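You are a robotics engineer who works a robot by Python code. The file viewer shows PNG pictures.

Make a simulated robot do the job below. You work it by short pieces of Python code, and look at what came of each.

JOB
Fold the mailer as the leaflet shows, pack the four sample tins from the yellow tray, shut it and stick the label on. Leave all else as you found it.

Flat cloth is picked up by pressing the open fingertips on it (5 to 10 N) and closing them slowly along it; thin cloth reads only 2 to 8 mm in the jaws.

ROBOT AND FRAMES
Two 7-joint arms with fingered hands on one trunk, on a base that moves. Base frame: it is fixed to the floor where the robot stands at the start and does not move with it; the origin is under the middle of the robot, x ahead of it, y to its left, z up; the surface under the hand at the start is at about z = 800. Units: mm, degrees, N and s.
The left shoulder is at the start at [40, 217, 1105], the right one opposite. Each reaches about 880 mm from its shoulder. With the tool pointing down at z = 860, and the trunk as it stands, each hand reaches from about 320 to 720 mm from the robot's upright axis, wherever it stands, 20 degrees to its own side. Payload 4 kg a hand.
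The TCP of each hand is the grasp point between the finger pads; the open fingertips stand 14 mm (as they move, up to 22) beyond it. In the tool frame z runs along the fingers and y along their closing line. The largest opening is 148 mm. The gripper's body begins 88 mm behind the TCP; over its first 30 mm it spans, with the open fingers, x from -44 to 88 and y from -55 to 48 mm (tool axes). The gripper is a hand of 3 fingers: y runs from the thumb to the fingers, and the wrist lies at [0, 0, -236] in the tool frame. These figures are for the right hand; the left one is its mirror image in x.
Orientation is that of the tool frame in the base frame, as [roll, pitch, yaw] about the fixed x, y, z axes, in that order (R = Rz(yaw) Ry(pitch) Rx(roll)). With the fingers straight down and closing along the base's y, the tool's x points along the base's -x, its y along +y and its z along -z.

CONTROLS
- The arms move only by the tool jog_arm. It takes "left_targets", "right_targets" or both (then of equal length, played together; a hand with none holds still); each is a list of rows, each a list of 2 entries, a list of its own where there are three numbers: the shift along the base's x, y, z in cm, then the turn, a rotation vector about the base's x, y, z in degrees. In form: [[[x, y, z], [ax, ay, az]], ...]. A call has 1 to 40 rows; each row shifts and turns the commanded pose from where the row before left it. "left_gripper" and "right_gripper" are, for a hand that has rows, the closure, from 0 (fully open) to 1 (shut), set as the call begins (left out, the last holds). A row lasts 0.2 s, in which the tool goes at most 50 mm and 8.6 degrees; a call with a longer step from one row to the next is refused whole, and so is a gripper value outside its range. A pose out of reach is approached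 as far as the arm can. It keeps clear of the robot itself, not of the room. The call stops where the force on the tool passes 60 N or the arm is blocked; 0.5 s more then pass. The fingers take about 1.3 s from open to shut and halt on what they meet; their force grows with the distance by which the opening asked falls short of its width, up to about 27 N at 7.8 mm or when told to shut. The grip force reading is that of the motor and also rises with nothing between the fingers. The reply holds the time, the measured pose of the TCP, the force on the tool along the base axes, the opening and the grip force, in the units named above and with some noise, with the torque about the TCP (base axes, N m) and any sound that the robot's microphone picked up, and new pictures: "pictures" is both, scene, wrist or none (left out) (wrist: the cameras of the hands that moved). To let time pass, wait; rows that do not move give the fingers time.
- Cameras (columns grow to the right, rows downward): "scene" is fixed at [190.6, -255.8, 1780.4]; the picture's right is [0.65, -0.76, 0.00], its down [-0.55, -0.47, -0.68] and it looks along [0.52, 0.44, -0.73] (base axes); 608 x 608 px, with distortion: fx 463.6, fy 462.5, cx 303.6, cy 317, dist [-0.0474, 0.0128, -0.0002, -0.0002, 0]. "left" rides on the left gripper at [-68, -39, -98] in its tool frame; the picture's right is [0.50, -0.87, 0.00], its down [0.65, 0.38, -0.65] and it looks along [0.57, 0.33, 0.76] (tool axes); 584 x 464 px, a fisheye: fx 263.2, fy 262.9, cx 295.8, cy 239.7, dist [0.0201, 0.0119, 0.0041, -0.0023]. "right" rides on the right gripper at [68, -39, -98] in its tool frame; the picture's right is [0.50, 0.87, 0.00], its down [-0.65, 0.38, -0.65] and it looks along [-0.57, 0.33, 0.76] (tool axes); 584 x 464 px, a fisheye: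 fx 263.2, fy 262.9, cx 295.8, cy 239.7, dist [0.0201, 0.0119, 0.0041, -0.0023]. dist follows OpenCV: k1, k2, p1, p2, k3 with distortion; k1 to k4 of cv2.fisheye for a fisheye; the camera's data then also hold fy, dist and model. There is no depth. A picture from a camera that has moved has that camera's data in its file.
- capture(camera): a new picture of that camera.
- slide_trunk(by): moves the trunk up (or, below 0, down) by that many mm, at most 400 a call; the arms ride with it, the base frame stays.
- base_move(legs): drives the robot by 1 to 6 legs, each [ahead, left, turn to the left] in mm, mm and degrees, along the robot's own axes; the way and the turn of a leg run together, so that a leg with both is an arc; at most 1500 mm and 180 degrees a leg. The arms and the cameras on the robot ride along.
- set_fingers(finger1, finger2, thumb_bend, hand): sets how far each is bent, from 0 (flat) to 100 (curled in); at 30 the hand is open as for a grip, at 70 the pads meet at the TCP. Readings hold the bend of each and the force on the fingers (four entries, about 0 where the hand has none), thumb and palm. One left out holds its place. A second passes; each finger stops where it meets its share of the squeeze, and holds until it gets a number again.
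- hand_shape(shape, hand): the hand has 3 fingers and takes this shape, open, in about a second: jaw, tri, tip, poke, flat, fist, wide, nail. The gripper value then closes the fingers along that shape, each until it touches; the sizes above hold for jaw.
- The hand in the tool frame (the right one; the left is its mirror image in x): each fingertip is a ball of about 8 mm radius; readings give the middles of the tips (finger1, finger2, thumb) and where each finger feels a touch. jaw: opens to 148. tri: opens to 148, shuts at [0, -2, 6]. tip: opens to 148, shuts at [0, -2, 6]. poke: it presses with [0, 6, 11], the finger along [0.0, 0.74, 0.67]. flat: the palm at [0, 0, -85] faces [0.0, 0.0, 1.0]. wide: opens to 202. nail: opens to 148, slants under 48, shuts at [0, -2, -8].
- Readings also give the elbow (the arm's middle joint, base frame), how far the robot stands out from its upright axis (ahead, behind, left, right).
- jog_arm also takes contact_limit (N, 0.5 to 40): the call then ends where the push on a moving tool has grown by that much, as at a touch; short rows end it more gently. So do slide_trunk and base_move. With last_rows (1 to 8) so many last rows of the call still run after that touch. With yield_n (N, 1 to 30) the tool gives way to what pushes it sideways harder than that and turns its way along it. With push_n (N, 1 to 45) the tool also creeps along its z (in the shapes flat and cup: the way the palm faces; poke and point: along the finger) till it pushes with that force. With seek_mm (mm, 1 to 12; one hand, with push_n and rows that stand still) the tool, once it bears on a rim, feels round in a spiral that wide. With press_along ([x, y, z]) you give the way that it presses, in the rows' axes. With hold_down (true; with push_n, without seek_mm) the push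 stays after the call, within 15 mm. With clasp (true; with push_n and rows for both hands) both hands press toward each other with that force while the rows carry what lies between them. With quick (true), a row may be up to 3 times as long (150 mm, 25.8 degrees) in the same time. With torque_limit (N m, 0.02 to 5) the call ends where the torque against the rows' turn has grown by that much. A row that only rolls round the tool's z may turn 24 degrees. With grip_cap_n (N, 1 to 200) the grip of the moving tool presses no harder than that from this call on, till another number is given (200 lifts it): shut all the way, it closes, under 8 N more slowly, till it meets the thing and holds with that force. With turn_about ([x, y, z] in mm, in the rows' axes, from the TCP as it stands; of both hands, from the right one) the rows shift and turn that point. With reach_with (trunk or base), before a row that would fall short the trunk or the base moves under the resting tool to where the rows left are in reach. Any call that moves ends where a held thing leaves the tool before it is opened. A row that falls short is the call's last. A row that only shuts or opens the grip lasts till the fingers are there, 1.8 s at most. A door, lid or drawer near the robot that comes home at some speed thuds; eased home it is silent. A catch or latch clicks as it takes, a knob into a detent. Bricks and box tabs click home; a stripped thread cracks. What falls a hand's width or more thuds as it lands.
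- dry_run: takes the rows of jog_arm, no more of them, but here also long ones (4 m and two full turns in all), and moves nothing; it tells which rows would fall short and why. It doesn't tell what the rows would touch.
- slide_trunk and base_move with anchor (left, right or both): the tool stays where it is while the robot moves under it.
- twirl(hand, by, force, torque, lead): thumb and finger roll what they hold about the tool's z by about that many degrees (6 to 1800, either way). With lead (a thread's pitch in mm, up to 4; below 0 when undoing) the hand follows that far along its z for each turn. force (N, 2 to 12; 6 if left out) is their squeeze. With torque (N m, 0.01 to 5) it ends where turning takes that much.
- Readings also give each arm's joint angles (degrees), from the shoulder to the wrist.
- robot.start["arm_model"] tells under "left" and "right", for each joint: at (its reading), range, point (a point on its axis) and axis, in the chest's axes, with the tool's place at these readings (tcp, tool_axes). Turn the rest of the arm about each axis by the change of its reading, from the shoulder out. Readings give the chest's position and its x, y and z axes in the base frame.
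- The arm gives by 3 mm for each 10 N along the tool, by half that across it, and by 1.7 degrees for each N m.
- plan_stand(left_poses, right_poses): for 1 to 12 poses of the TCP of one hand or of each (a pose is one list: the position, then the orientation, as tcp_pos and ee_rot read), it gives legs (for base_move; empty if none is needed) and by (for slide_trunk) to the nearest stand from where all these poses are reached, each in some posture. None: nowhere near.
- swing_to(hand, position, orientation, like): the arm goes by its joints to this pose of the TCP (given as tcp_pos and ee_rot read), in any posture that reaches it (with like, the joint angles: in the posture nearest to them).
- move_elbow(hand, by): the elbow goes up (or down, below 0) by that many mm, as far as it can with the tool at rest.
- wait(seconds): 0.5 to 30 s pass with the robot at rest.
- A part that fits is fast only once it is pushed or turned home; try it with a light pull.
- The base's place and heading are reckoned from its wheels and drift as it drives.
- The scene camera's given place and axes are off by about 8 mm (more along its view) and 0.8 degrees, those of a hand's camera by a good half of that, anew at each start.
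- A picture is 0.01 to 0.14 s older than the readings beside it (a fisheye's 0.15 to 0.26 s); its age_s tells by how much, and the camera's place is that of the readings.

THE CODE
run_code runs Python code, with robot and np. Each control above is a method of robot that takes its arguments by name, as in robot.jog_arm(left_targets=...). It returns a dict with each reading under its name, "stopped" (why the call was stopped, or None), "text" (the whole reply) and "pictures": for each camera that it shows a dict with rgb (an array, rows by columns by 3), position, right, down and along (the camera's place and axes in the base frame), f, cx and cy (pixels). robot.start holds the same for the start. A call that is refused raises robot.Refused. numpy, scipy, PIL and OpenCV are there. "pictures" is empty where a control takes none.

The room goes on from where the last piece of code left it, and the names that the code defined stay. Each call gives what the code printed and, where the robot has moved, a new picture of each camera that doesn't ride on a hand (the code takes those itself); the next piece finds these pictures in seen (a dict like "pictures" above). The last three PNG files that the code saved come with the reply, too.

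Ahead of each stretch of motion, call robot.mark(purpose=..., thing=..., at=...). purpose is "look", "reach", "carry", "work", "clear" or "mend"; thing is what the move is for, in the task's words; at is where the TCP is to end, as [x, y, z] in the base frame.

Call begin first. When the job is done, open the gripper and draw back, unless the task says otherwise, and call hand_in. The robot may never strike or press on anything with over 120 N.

Request:
begin()

```text
The code runs in /workdir/runs/start0.
clock: 0.0
left_tcp_pos: [547.1, 271.7, 966.8]
left_ee_rot: [180.0, 0.0, 180.0]
left_force: [-0.5, 0.7, 0.4]
left_wrist_torque: [0.02, 0.0, 0.03]
left_grip_width: 147.9
left_finger_force: 0.2
left_shape: jaw
left_bend: [30.0, 30.0, 30.0]
left_finger forces: [0.1, 0.0, 0.0, 0.0, 0.1, 0.1]
left_fingertips: [[-71.2, 41.2, 5.7], [70.5, 41.4, 5.9], [-0.4, -81.5, 6.0]]
left_joint angles: [105.8, 42.2, -97.4, 85.8, -117.0, 115.2, -85.0]
left_elbow: [320.0, 439.3, 1182.4]
right_tcp_pos: [464.5, -177.5, 936.0]
right_ee_rot: [180.0, -0.1, -180.0]
right_force: [-0.5, 0.1, 0.2]
right_wrist_torque: [0.01, -0.01, -0.02]
right_grip_width: 147.9
right_finger_force: 0.0
right_shape: jaw
right_bend: [30.0, 30.0, 30.0]
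right_finger forces: [0.1, 0.1, 0.0, 0.1, 0.0, 0.0]
right_fingertips: [[70.7, 40.8, 5.9], [-70.8, 41.7, 6.2], [0.3, -81.4, 6.1]]
right_joint angles: [92.6, 39.3, -80.3, 109.6, -127.9, 124.2, 117.5]
right_elbow: [341.1, -427.1, 1123.5]
trunk travel left (down, up): [-275.0, 231.0]
robot x, y, heading: [-1.0, -0.5, 0.0]
stands out: [642.0, 276.0, 512.0, 493.0]
chest position: [3.7, 0.7, 1104.5]
chest axes: [[1.0, 0.0, -0.0048], [0.0, 1.0, -0.0003], [0.0048, 0.0003, 1.0]]
at 0 s; pictures: scene
```

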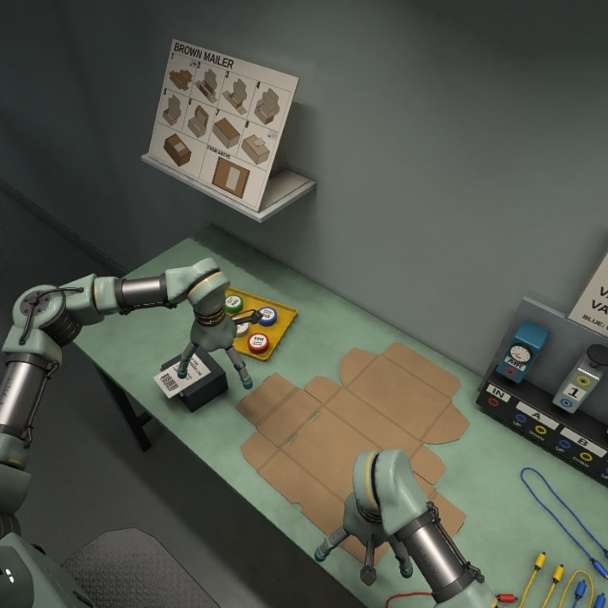

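```python
from PIL import Image
import cv2, json
print(robot.start.keys())
print(robot.start['arm_model'])
P={}
for c in ['scene','left','right']:
    r=robot.capture(camera=c)
    p=r['pictures'][c]; P[c]=p
    print(c,{k:v for k,v in p.items() if k!='rgb'})
im=P['scene']['rgb']
Image.fromarray(im[25:225,130:330]).resize((1200,1200),Image.LANCZOS).save('leaf.png')
Image.fromarray(P['left']['rgb']).resize((1168,928),Image.LANCZOS).save('l.png')
Image.fromarray(P['right']['rgb']).resize((1168,928),Image.LANCZOS).save('r.png')
```

```text
dict_keys(['stopped', 'text', 'clock', 'left_tcp_pos', 'left_ee_rot', 'left_force', 'left_wrist_torque', 'left_grip_width', 'left_finger_force', 'left_shape', 'left_bend', 'left_finger forces', 'left_fingertips', 'left_joint angles', 'left_elbow', 'right_tcp_pos', 'right_ee_rot', 'right_force', 'right_wrist_torque', 'right_grip_width', 'right_finger_force', 'right_shape', 'right_bend', 'right_finger forces', 'right_fingertips', 'right_joint angles', 'right_elbow', 'trunk travel left (down, up)', 'robot x, y, heading', 'stands out', 'chest position', 'chest axes', 'pictures', 'arm_model'])
{'left': {'at': [105.79, 42.23, -97.42, 85.84, -117.0, 115.16, -84.96], 'range': [[-66.0, 170.0], [-23.0, 147.0], [-147.0, 147.0], [2.0, 144.0], [-164.0, 164.0], [-164.0, 164.0], [-172.0, 172.0]], 'point': [[34.7, 146.1, 1.0], [34.7, 216.3, 1.0], [112.7, 289.9, 23.5], [314.9, 439.6, 77.8], [399.3, 400.6, 90.4], [536.4, 271.5, 104.6], [536.9, 271.5, 49.6]], 'axis': [[0.0, -1.0, -0.0003], [-0.2767, -0.0002, 0.9609], [-0.7116, -0.672, -0.2051], [0.191, 0.0959, -0.9769], [-0.7259, 0.6837, -0.0748], [0.0716, 0.8625, 0.5011], [-0.0088, -0.0003, 1.0]], 'slides': [False, False, False, False, False, False, False], 'tcp': [538.5, 271.5, -131.1], 'tool_axes': [[-1.0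, -0.0001, -0.0088], [-0.0001, 1.0, 0.0003], [0.0088, 0.0003, -1.0]]}, 'right': {'at': [92.57, 39.34, -80.31, 109.57, -127.86, 124.24, 117.48], 'range': [[-66.0, 170.0], [-23.0, 147.0], [-147.0, 147.0], [2.0, 144.0], [-164.0, 164.0], [-164.0, 164.0], [-172.0, 172.0]], 'point': [[34.7, -146.7, 1.0], [34.7, -216.8, 0.9], [119.3, -286.3, 5.1], [335.3, -425.5, 20.9], [392.0, -353.0, 39.5], [452.7, -177.2, 72.6], [453.1, -177.2, 17.6]], 'axis': [[0.0, -1.0, -0.0003], [0.0496, 0.0003, -0.9988], [0.7724, -0.634, 0.0382], [-0.1554, -0.1304, 0.9792], [0.3214, 0.9306, 0.175], [-0.3952, 0.7686, -0.5031], [0.0085, 0.0005, -1.0]], 'slides': [False, False, False, False, False, False, False], 'tcp': [454.7, -177.1, -163.1], 'tool_axes': [[-1.0, 0.0001, -0.0085], [0.0001, 1.0, 0.0005], [0.0085, 0.0005, -1.0]]}}
scene {'position': array([ 190.6, -255.8, 1780.4]), 'right': array([ 0.6495, -0.7604,  0.    ]), 'down': array([-0.5548, -0.4739, -0.6839]), 'along': array([ 0.52  ,  0.4442, -0.7296]), 'f': 463.6, 'cx': 303.6, 'cy': 317.0, 'fy': 462.5, 'dist': array([-0.0474,  0.0128, -0.0002, -0.0002,  0.    ]), 'model': 'radial', 'age_s': 0.071}
left {'position': array([ 617. ,  232.2, 1065.2]), 'right': array([-0.4997, -0.8662,  0.0009]), 'down': array([-0.6556,  0.3789,  0.6532]), 'along': array([-0.5661,  0.3259, -0.7573]), 'f': 263.2, 'cx': 295.8, 'cy': 239.7, 'fy': 262.9, 'dist': array([ 0.0201,  0.0119,  0.0041, -0.0023]), 'model': 'fisheye', 'age_s': 0.222}
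right {'position': array([ 395.7, -214.6, 1034.4]), 'right': array([-4.999e-01,  8.661e-01,  1.000e-04]), 'down': array([0.6563, 0.3788, 0.6524]), 'along': array([ 0.565 ,  0.3262, -0.7579]), 'f': 263.2, 'cx': 295.8, 'cy': 239.7, 'fy': 262.9, 'dist': array([ 0.0201,  0.0119,  0.0041, -0.0023]), 'model': 'fisheye', 'age_s': 0.187}
at 0 s; pictures: leaf.png, l.png, r.png
```

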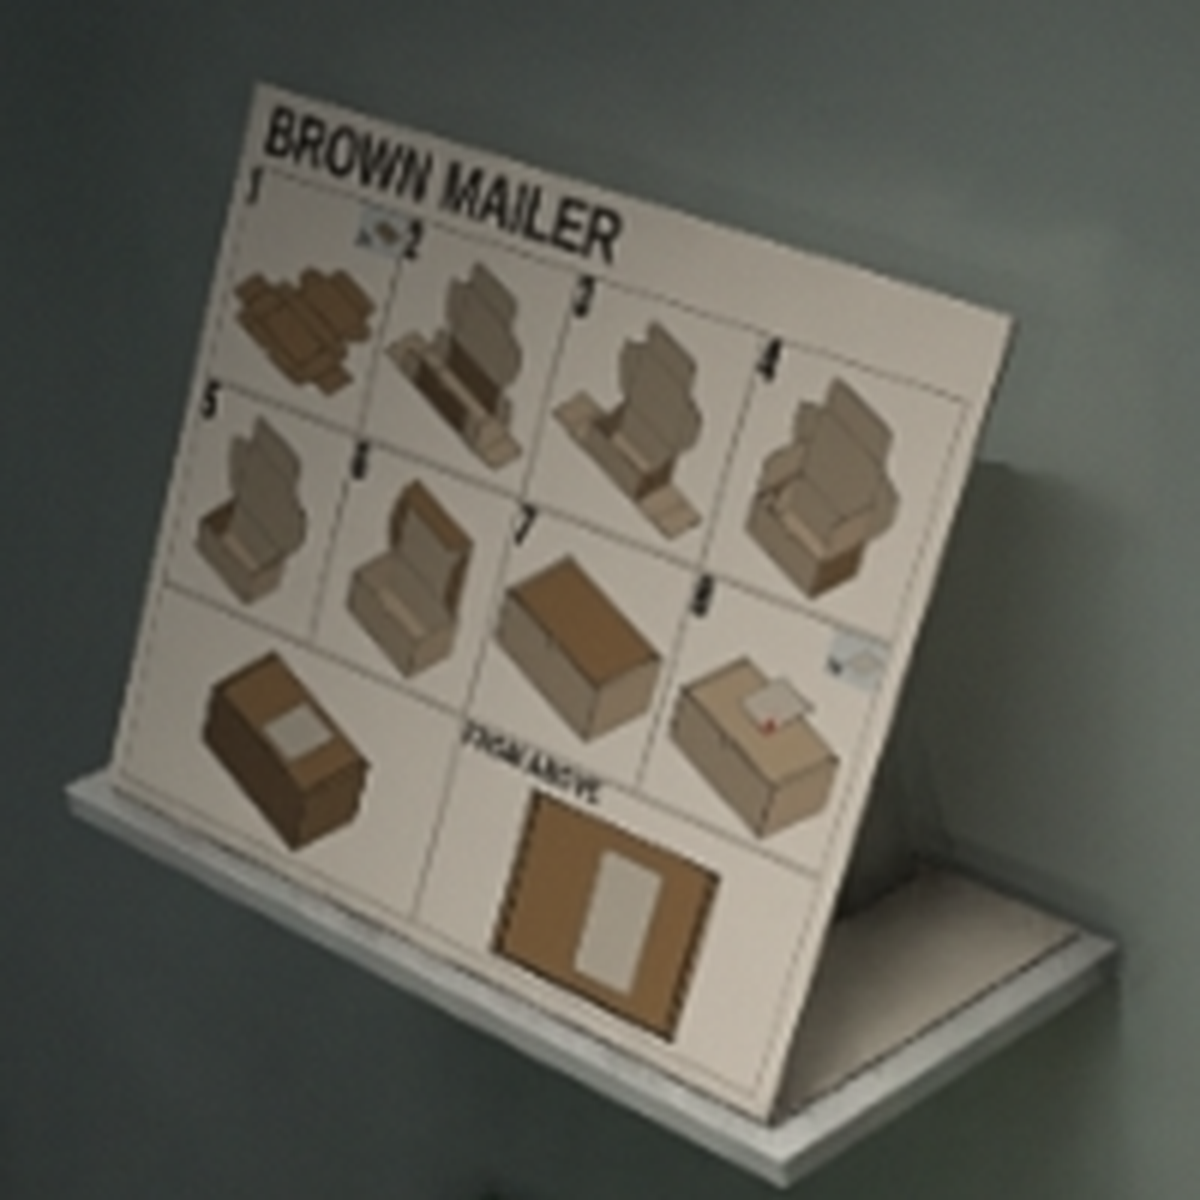

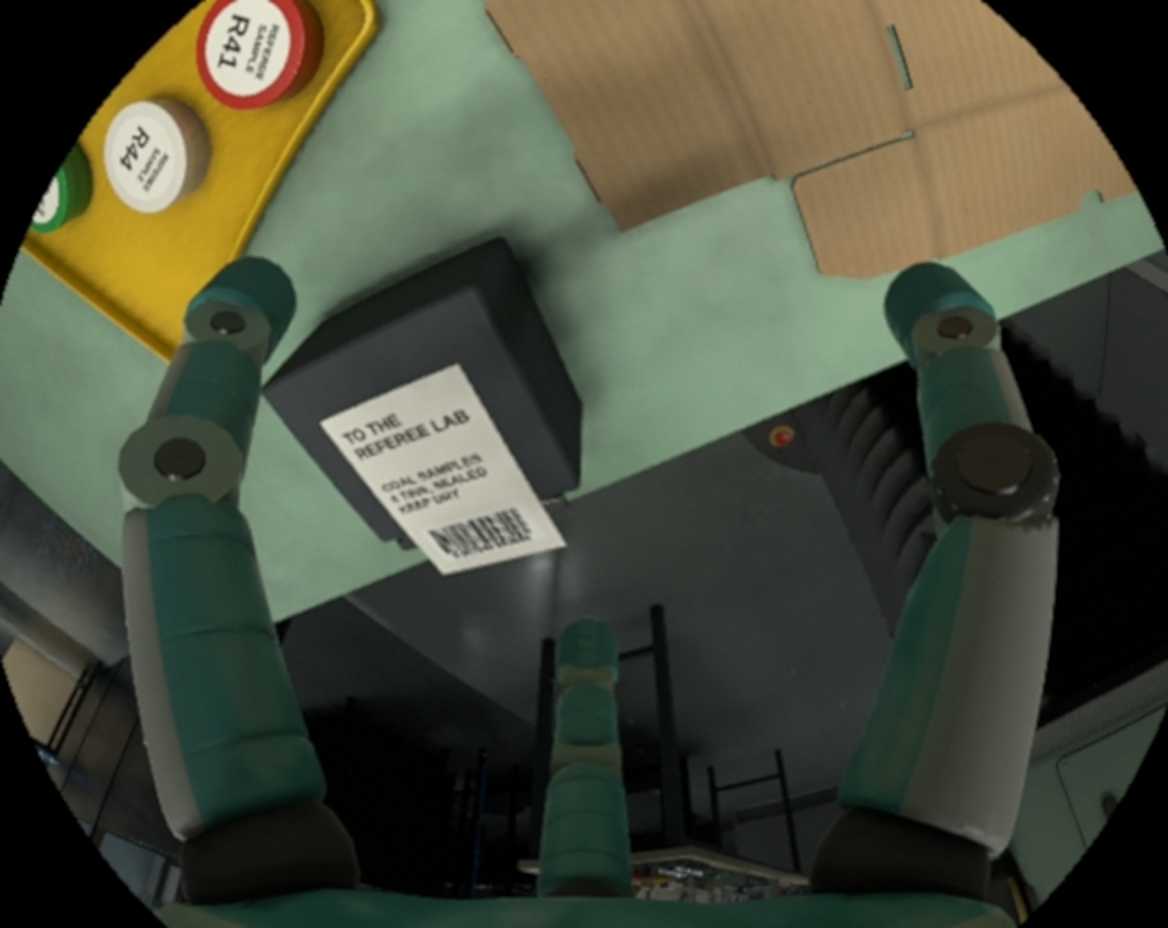

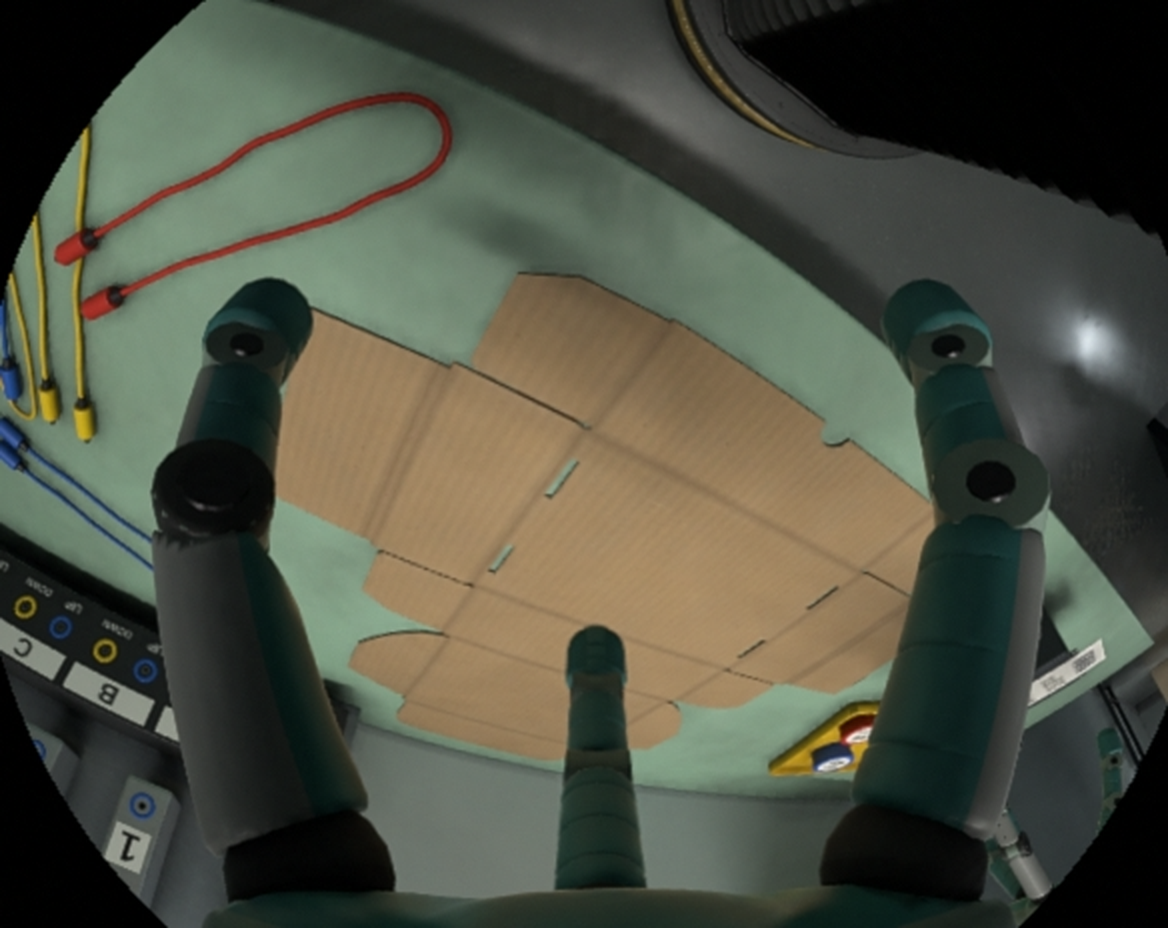

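```python
from scipy.spatial.transform import Rotation as Rot
def cap(c,n=1):
    acc=None
    for i in range(n):
        p=robot.capture(camera=c)['pictures'][c]
        acc=p['rgb'].astype(float) if acc is None else acc+p['rgb']
    p=dict(p); p['rgb']=(acc/n).round().astype(np.uint8)
    return p
def proj(p,X):
    X=np.asarray(X,float); sh=X.shape[:-1]
    d=X.reshape(-1,3)-np.array(p['position'])
    x=d@np.array(p['right']); y=d@np.array(p['down']); z=d@np.array(p['along'])
    k=p['dist']
    if p['model']=='fisheye':
        r=np.hypot(x,y); th=np.arctan2(r,z)
        td=th*(1+k[0]*th**2+k[1]*th**4+k[2]*th**6+k[3]*th**8)
        s=td/np.maximum(r,1e-9); u=x*s; v=y*s
        bad=th>1.5
    else:
        a=x/z;b=y/z;r2=a*a+b*b
        rad=1+k[0]*r2+k[1]*r2**2+k[4]*r2**3
        u=a*rad+2*k[2]*a*b+k[3]*(r2+2*a*a); v=b*rad+k[2]*(r2+2*b*b)+2*k[3]*a*b
        bad=z<=0
    U=np.stack([p['f']*u+p['cx'],p['fy']*v+p['cy']],-1); U[bad]=-1e4
    return U.reshape(sh+(2,))
def ray(p,uv):
    u=(uv[0]-p['cx'])/p['f']; v=(uv[1]-p['cy'])/p['fy']; k=p['dist']
    if p['model']=='fisheye':
        td=np.hypot(u,v); th=td
        for i in range(30):
            th=td/(1+k[0]*th**2+k[1]*th**4+k[2]*th**6+k[3]*th**8)
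        s=np.sin(th)/max(td,1e-9); d=np.array([u*s,v*s,np.cos(th)])
    else:
        a,b=u,v
        for i in range(30):
            r2=a*a+b*b; rad=1+k[0]*r2+k[1]*r2**2+k[4]*r2**3
            a=(u-2*k[2]*a*b-k[3]*(r2+2*a*a))/rad; b=(v-k[2]*(r2+2*b*b)-2*k[3]*a*b)/rad
        d=np.array([a,b,1.]); d/=np.linalg.norm(d)
    return d[0]*np.array(p['right'])+d[1]*np.array(p['down'])+d[2]*np.array(p['along'])
def hit(p,uv,z):
    d=ray(p,uv); o=np.array(p['position']); return o+d*(z-o[2])/d[2]
def tri(*obs):
    A=np.zeros((3,3));b=np.zeros(3)
    for p,uv in obs:
        d=ray(p,uv); M=np.eye(3)-np.outer(d,d); A+=M; b+=M@np.array(p['position'])
    X=np.linalg.solve(A,b)
    return X,[np.linalg.norm(np.cross(X-np.array(p['position']),ray(p,uv))) for p,uv in obs]
def ortho(p,x0,x1,y0,y1,z,s=2,grid=50,name=None):
    # image: up = +x, left = +y
    xs=x1-np.arange(int((x1-x0)*s))/s; ys=y1-np.arange(int((y1-y0)*s))/s
    XX,YY=np.meshgrid(xs,ys,indexing='ij')
    U=proj(p,np.stack([XX,YY,np.full_like(XX,z)],-1)).astype(np.float32)
    im=cv2.remap(p['rgb'],U[...,0],U[...,1],cv2.INTER_CUBIC).copy()
    if grid:
        for x in range(int(np.ceil(x0/grid)*grid),int(x1),grid):
            r=int((x1-x)*s); cv2.line(im,(0,r),(12,r),(255,255,0),1); cv2.putText(im,str(x),(14,r+4),0,0.45,(255,255,0),1)
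            for y in range(int(np.ceil(y0/grid)*grid),int(y1),grid):
                c=int((y1-y)*s); cv2.drawMarker(im,(c,r),(0,255,255),cv2.MARKER_CROSS,7,1)
        for y in range(int(np.ceil(y0/grid)*grid),int(y1),grid):
            c=int((y1-y)*s); cv2.putText(im,str(y),(c-14,14),0,0.45,(255,255,0),1)
    if name: Image.fromarray(im).save(name)
    return im
P0={c:cap(c,6) for c in ['scene','left','right']}
ortho(P0['scene'],250,950,-400,550,800,1.4,50,'o_s.png')
ortho(P0['right'],300,900,-350,300,800,2,50,'o_r.png')
ortho(P0['left'],300,800,-100,500,800,2,50,'o_l.png')
```

```text
at 0 s; pictures: o_s.png, o_r.png, o_l.png
```

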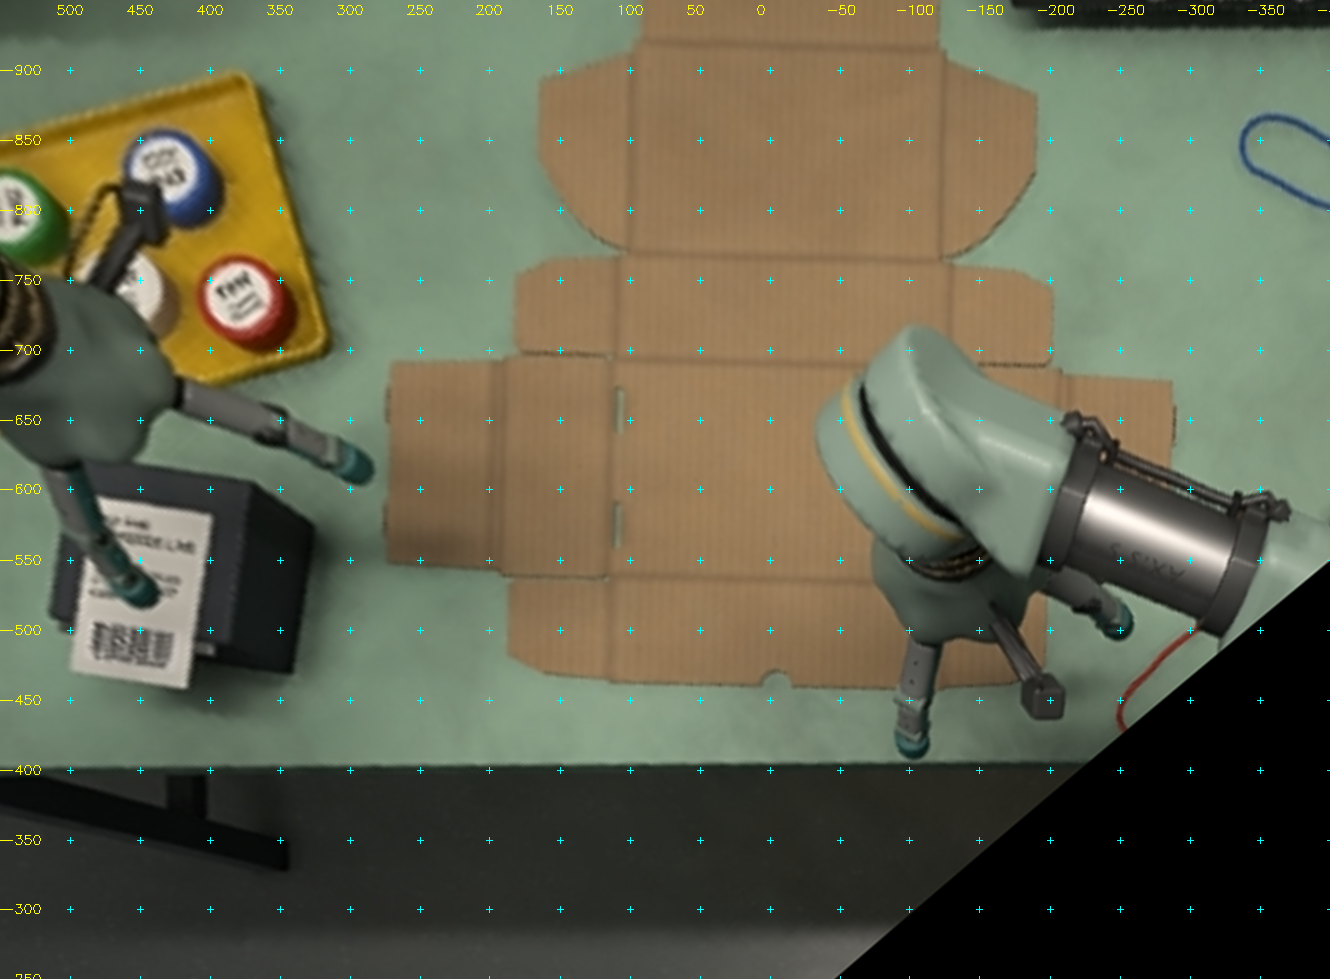

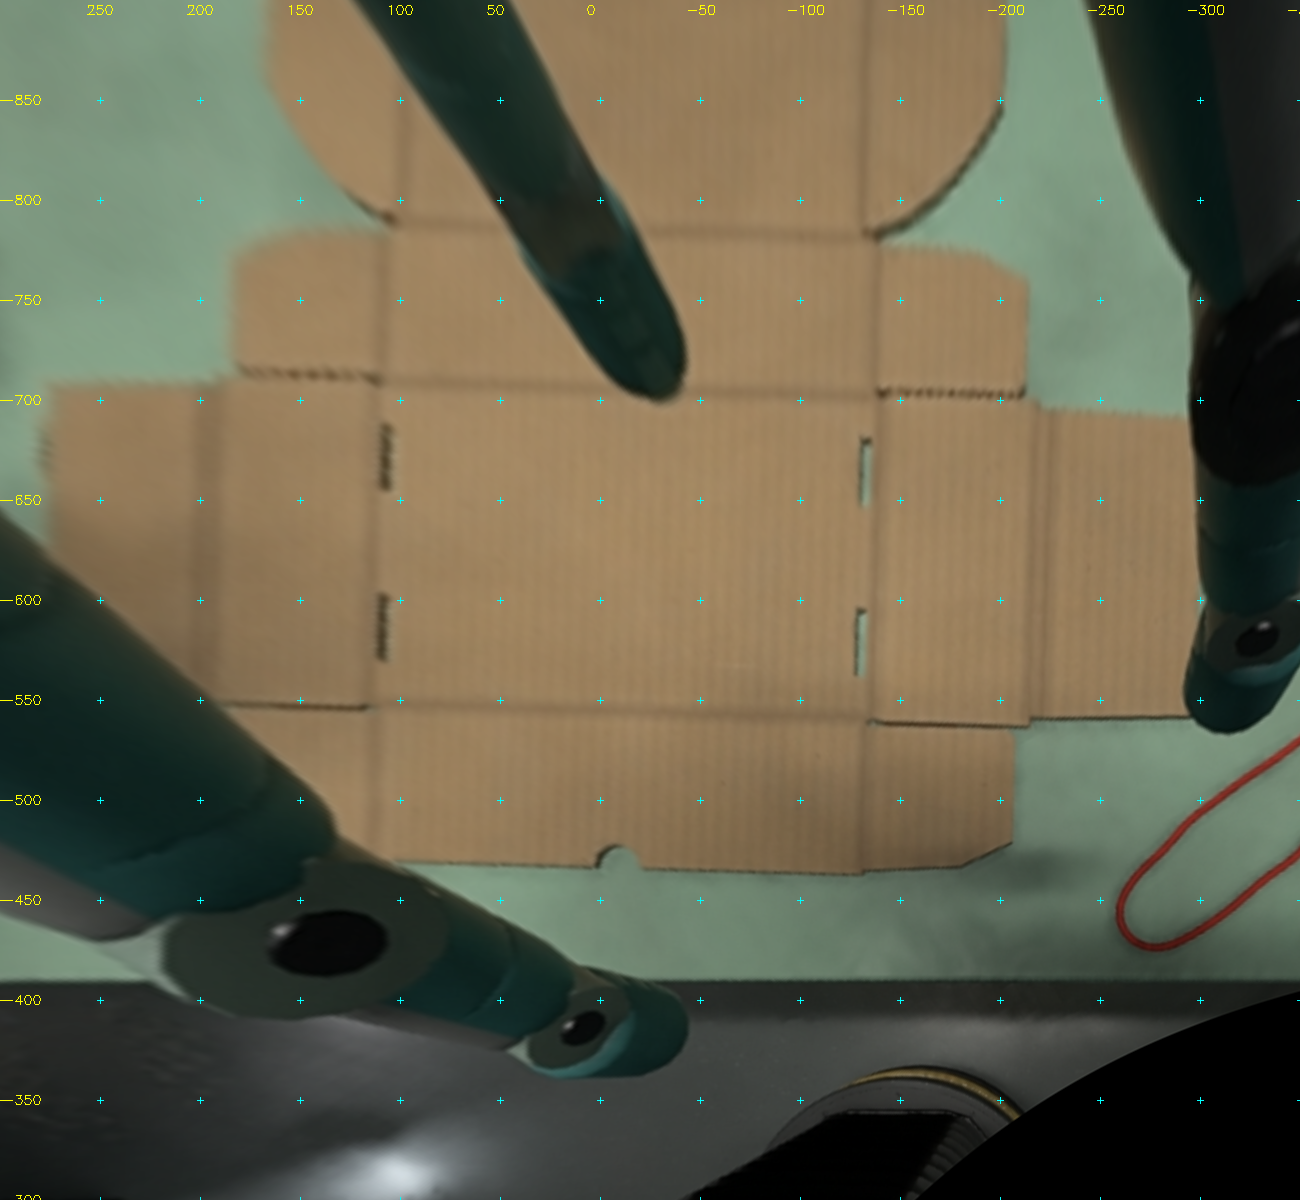

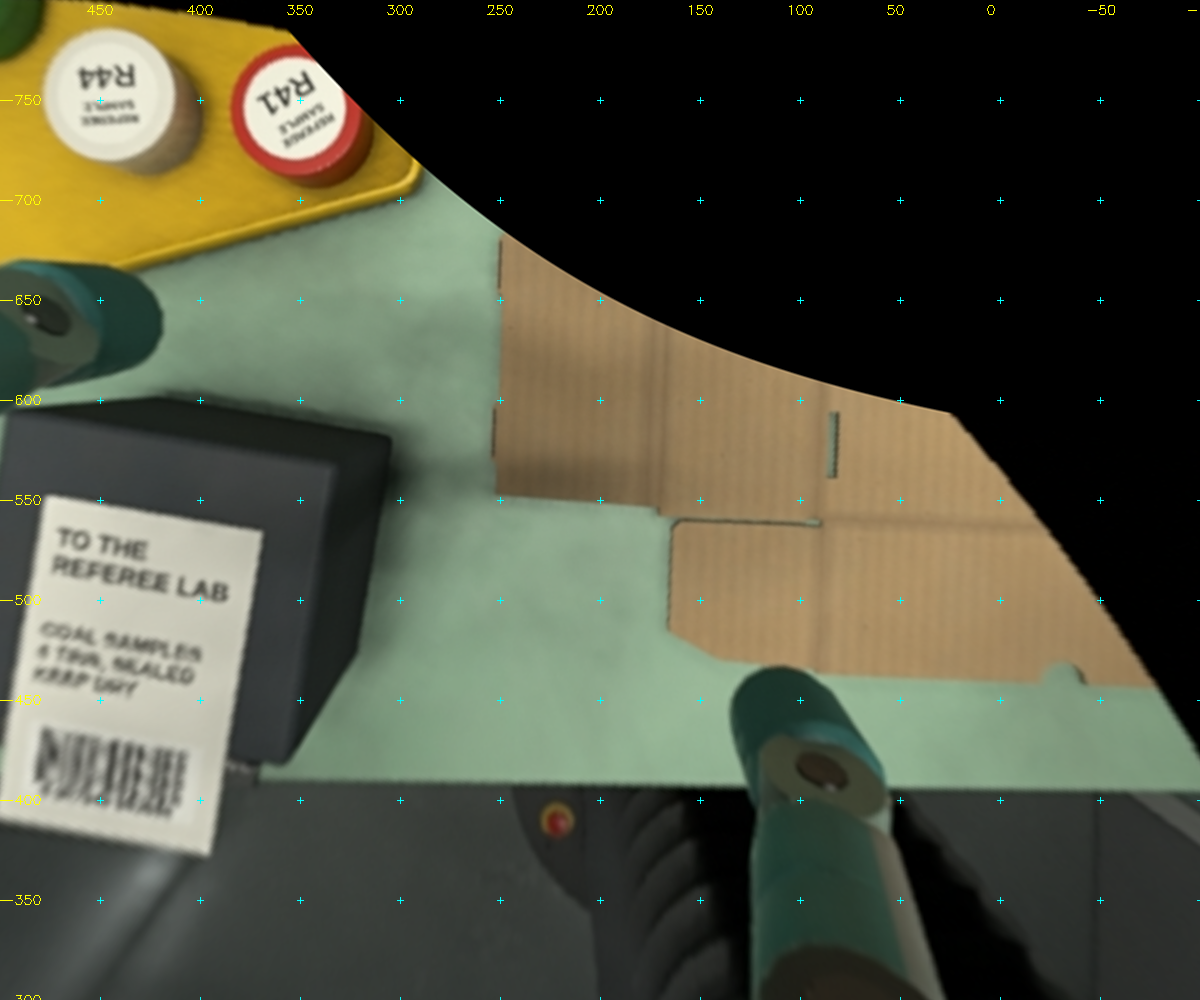

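```python
S=cap('scene',30)
src=np.float32([[130+257/6,25+82/6],[130+1015/6,25+316/6],[130+772/6,25+1122/6],[130+108/6,25+790/6]])-0.5+1/12
dst=np.float32([[0,0],[1500,0],[1500,1200],[0,1200]])
H=cv2.getPerspectiveTransform(src,dst)
w=cv2.warpPerspective(S['rgb'],H,(1500,1200),flags=cv2.INTER_LANCZOS4)
w=np.clip(w.astype(float)*1.6,0,255).astype(np.uint8)
Image.fromarray(w).save('leaf.png')
ortho(S,400,1050,-350,600,812,1.5,50,'o_s.png')
Image.fromarray(S['rgb'][230:608,100:560]).resize((1380,1134),Image.LANCZOS).save('s.png')
```

```text
at 0 s; pictures: leaf.png, o_s.png, s.png
```

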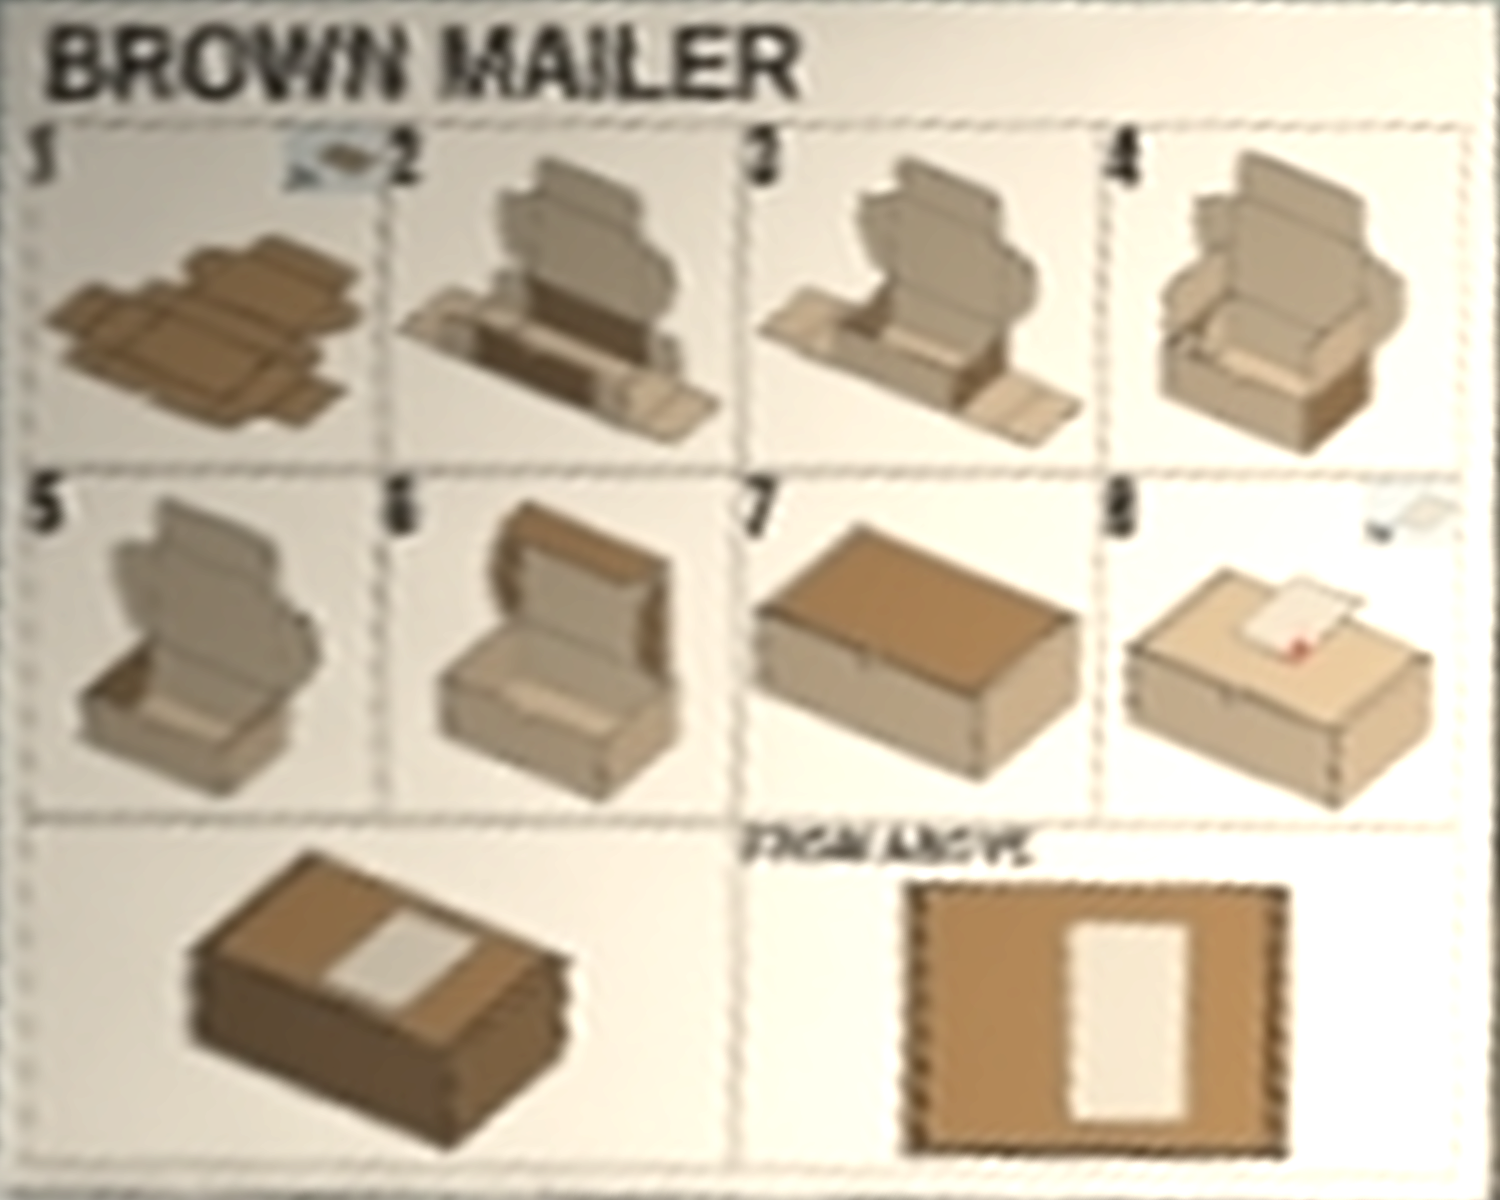

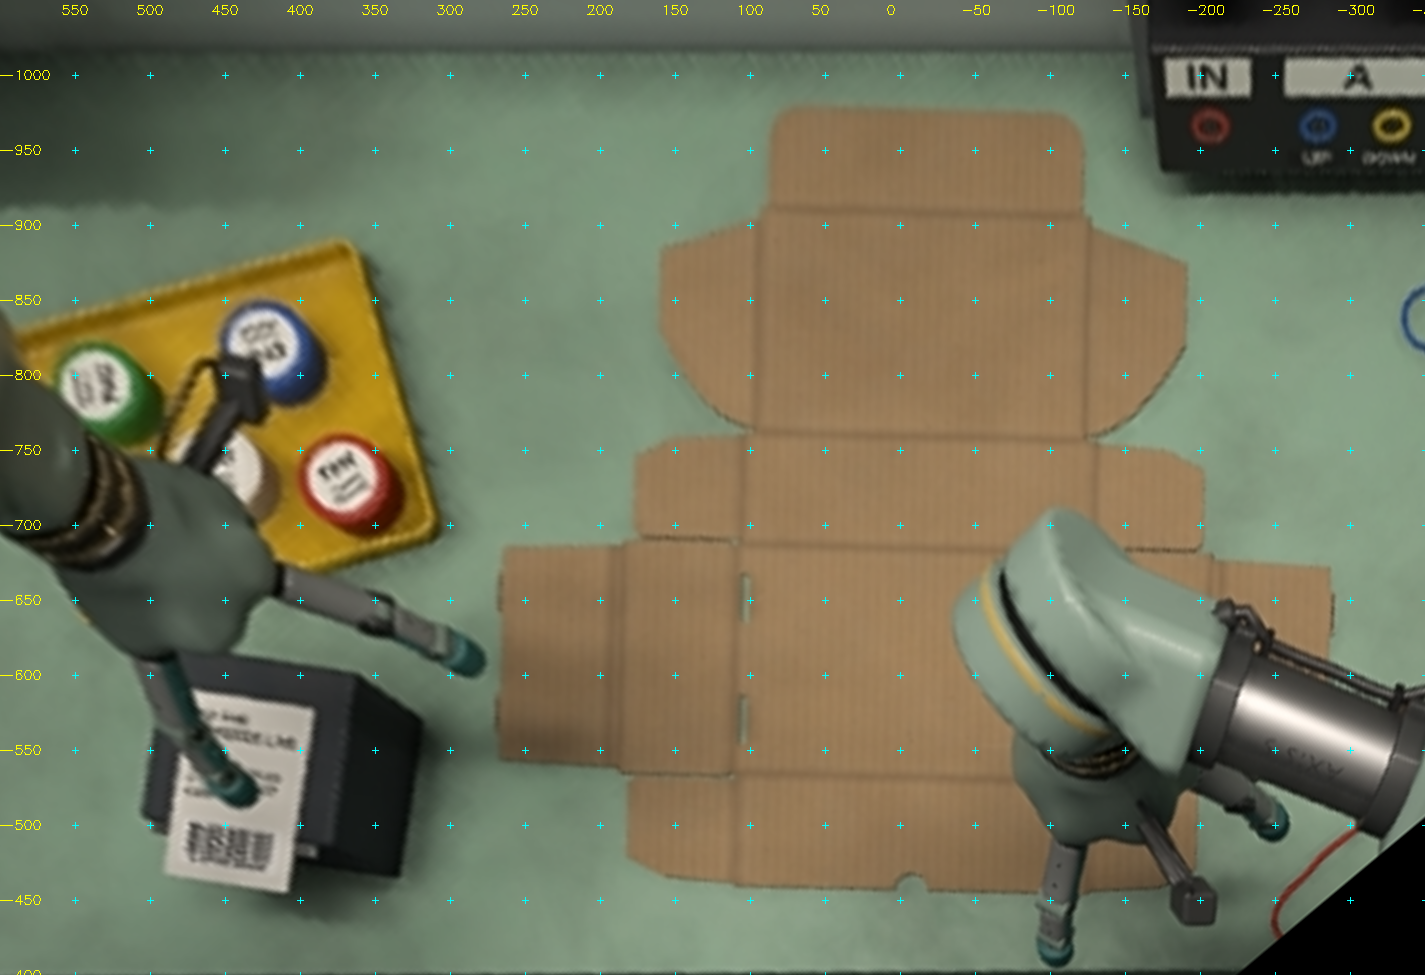

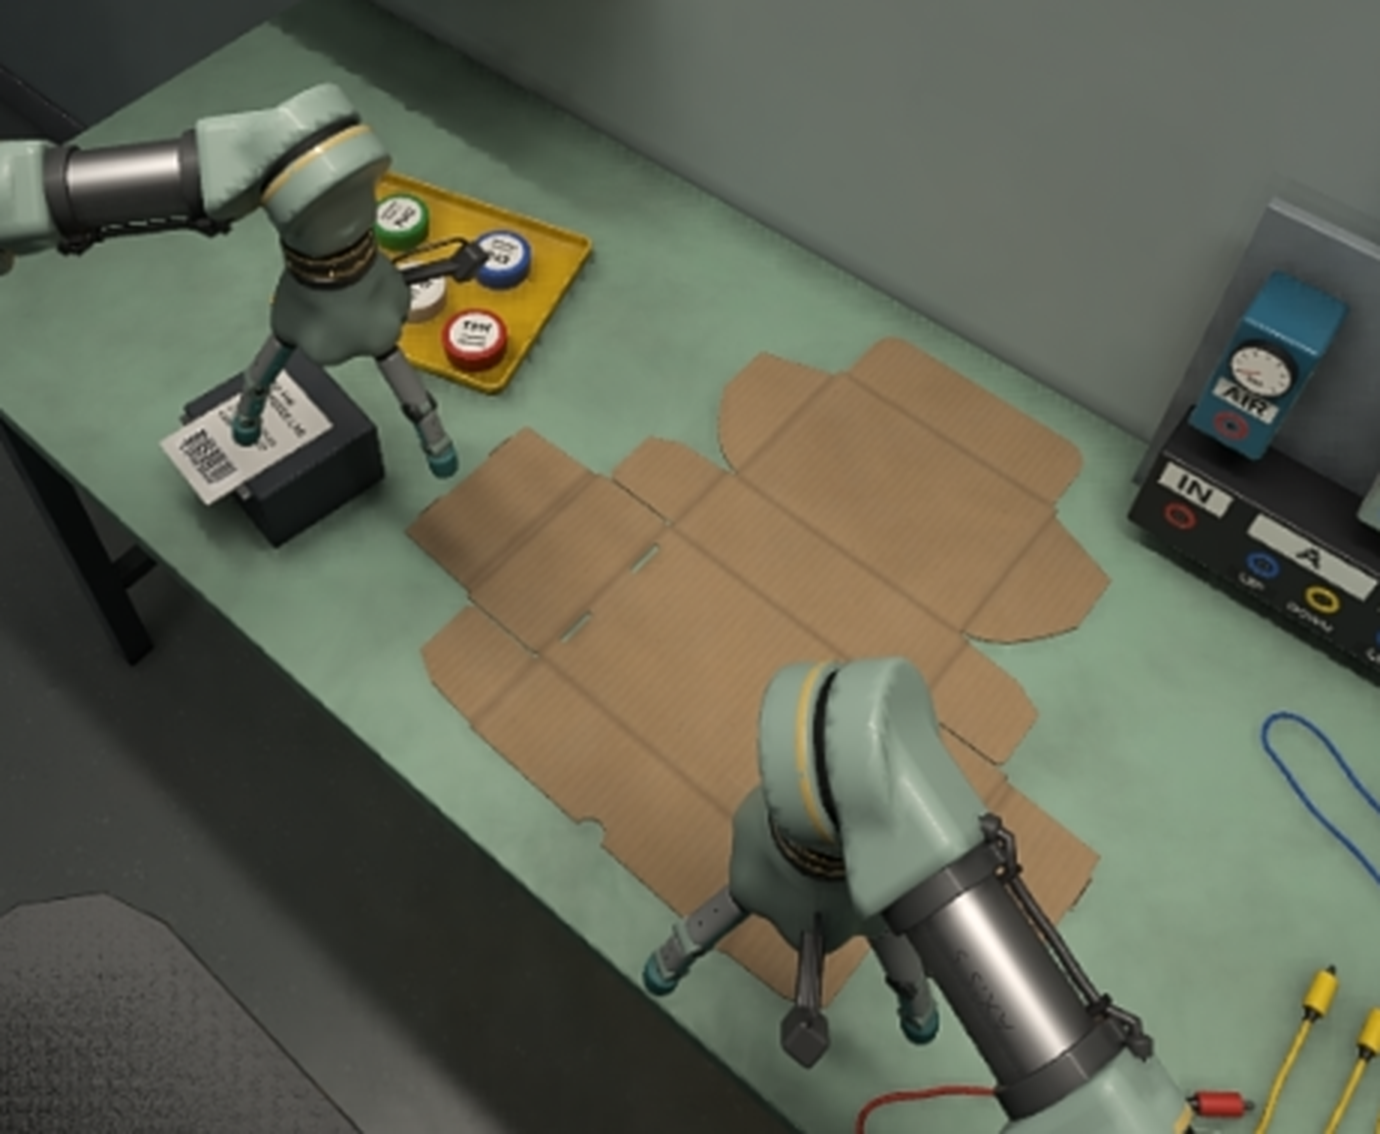

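```python
import time
R0=cap('right',12); L0=cap('left',12)
ortho(R0,440,820,-330,60,812,3.5,50,'o_r.png')
ortho(L0,430,720,-80,300,812,3.5,50,'o_l.png')
def crop(p,x0,y0,x1,y1,s,g=1.0):
    im=np.clip(255*(p['rgb'][y0:y1,x0:x1]/255.)**g,0,255).astype(np.uint8)
    return np.array(Image.fromarray(im).resize((int((x1-x0)*s),int((y1-y0)*s)),Image.LANCZOS))
a=np.hstack([crop(R0,70,130,170,290,4,0.5),crop(R0,250,300,350,460,4,0.5),crop(R0,430,130,530,290,4,0.5)])
b=np.hstack([crop(S,170,300,270,400,4,0.6),crop(S,305,500,405,600,4,0.6),crop(S,340,500,440,600,4,0.6)])
Image.fromarray(np.vstack([a,b])).save('f.png')
```

```text
at 0 s; pictures: o_r.png, o_l.png, f.png
```

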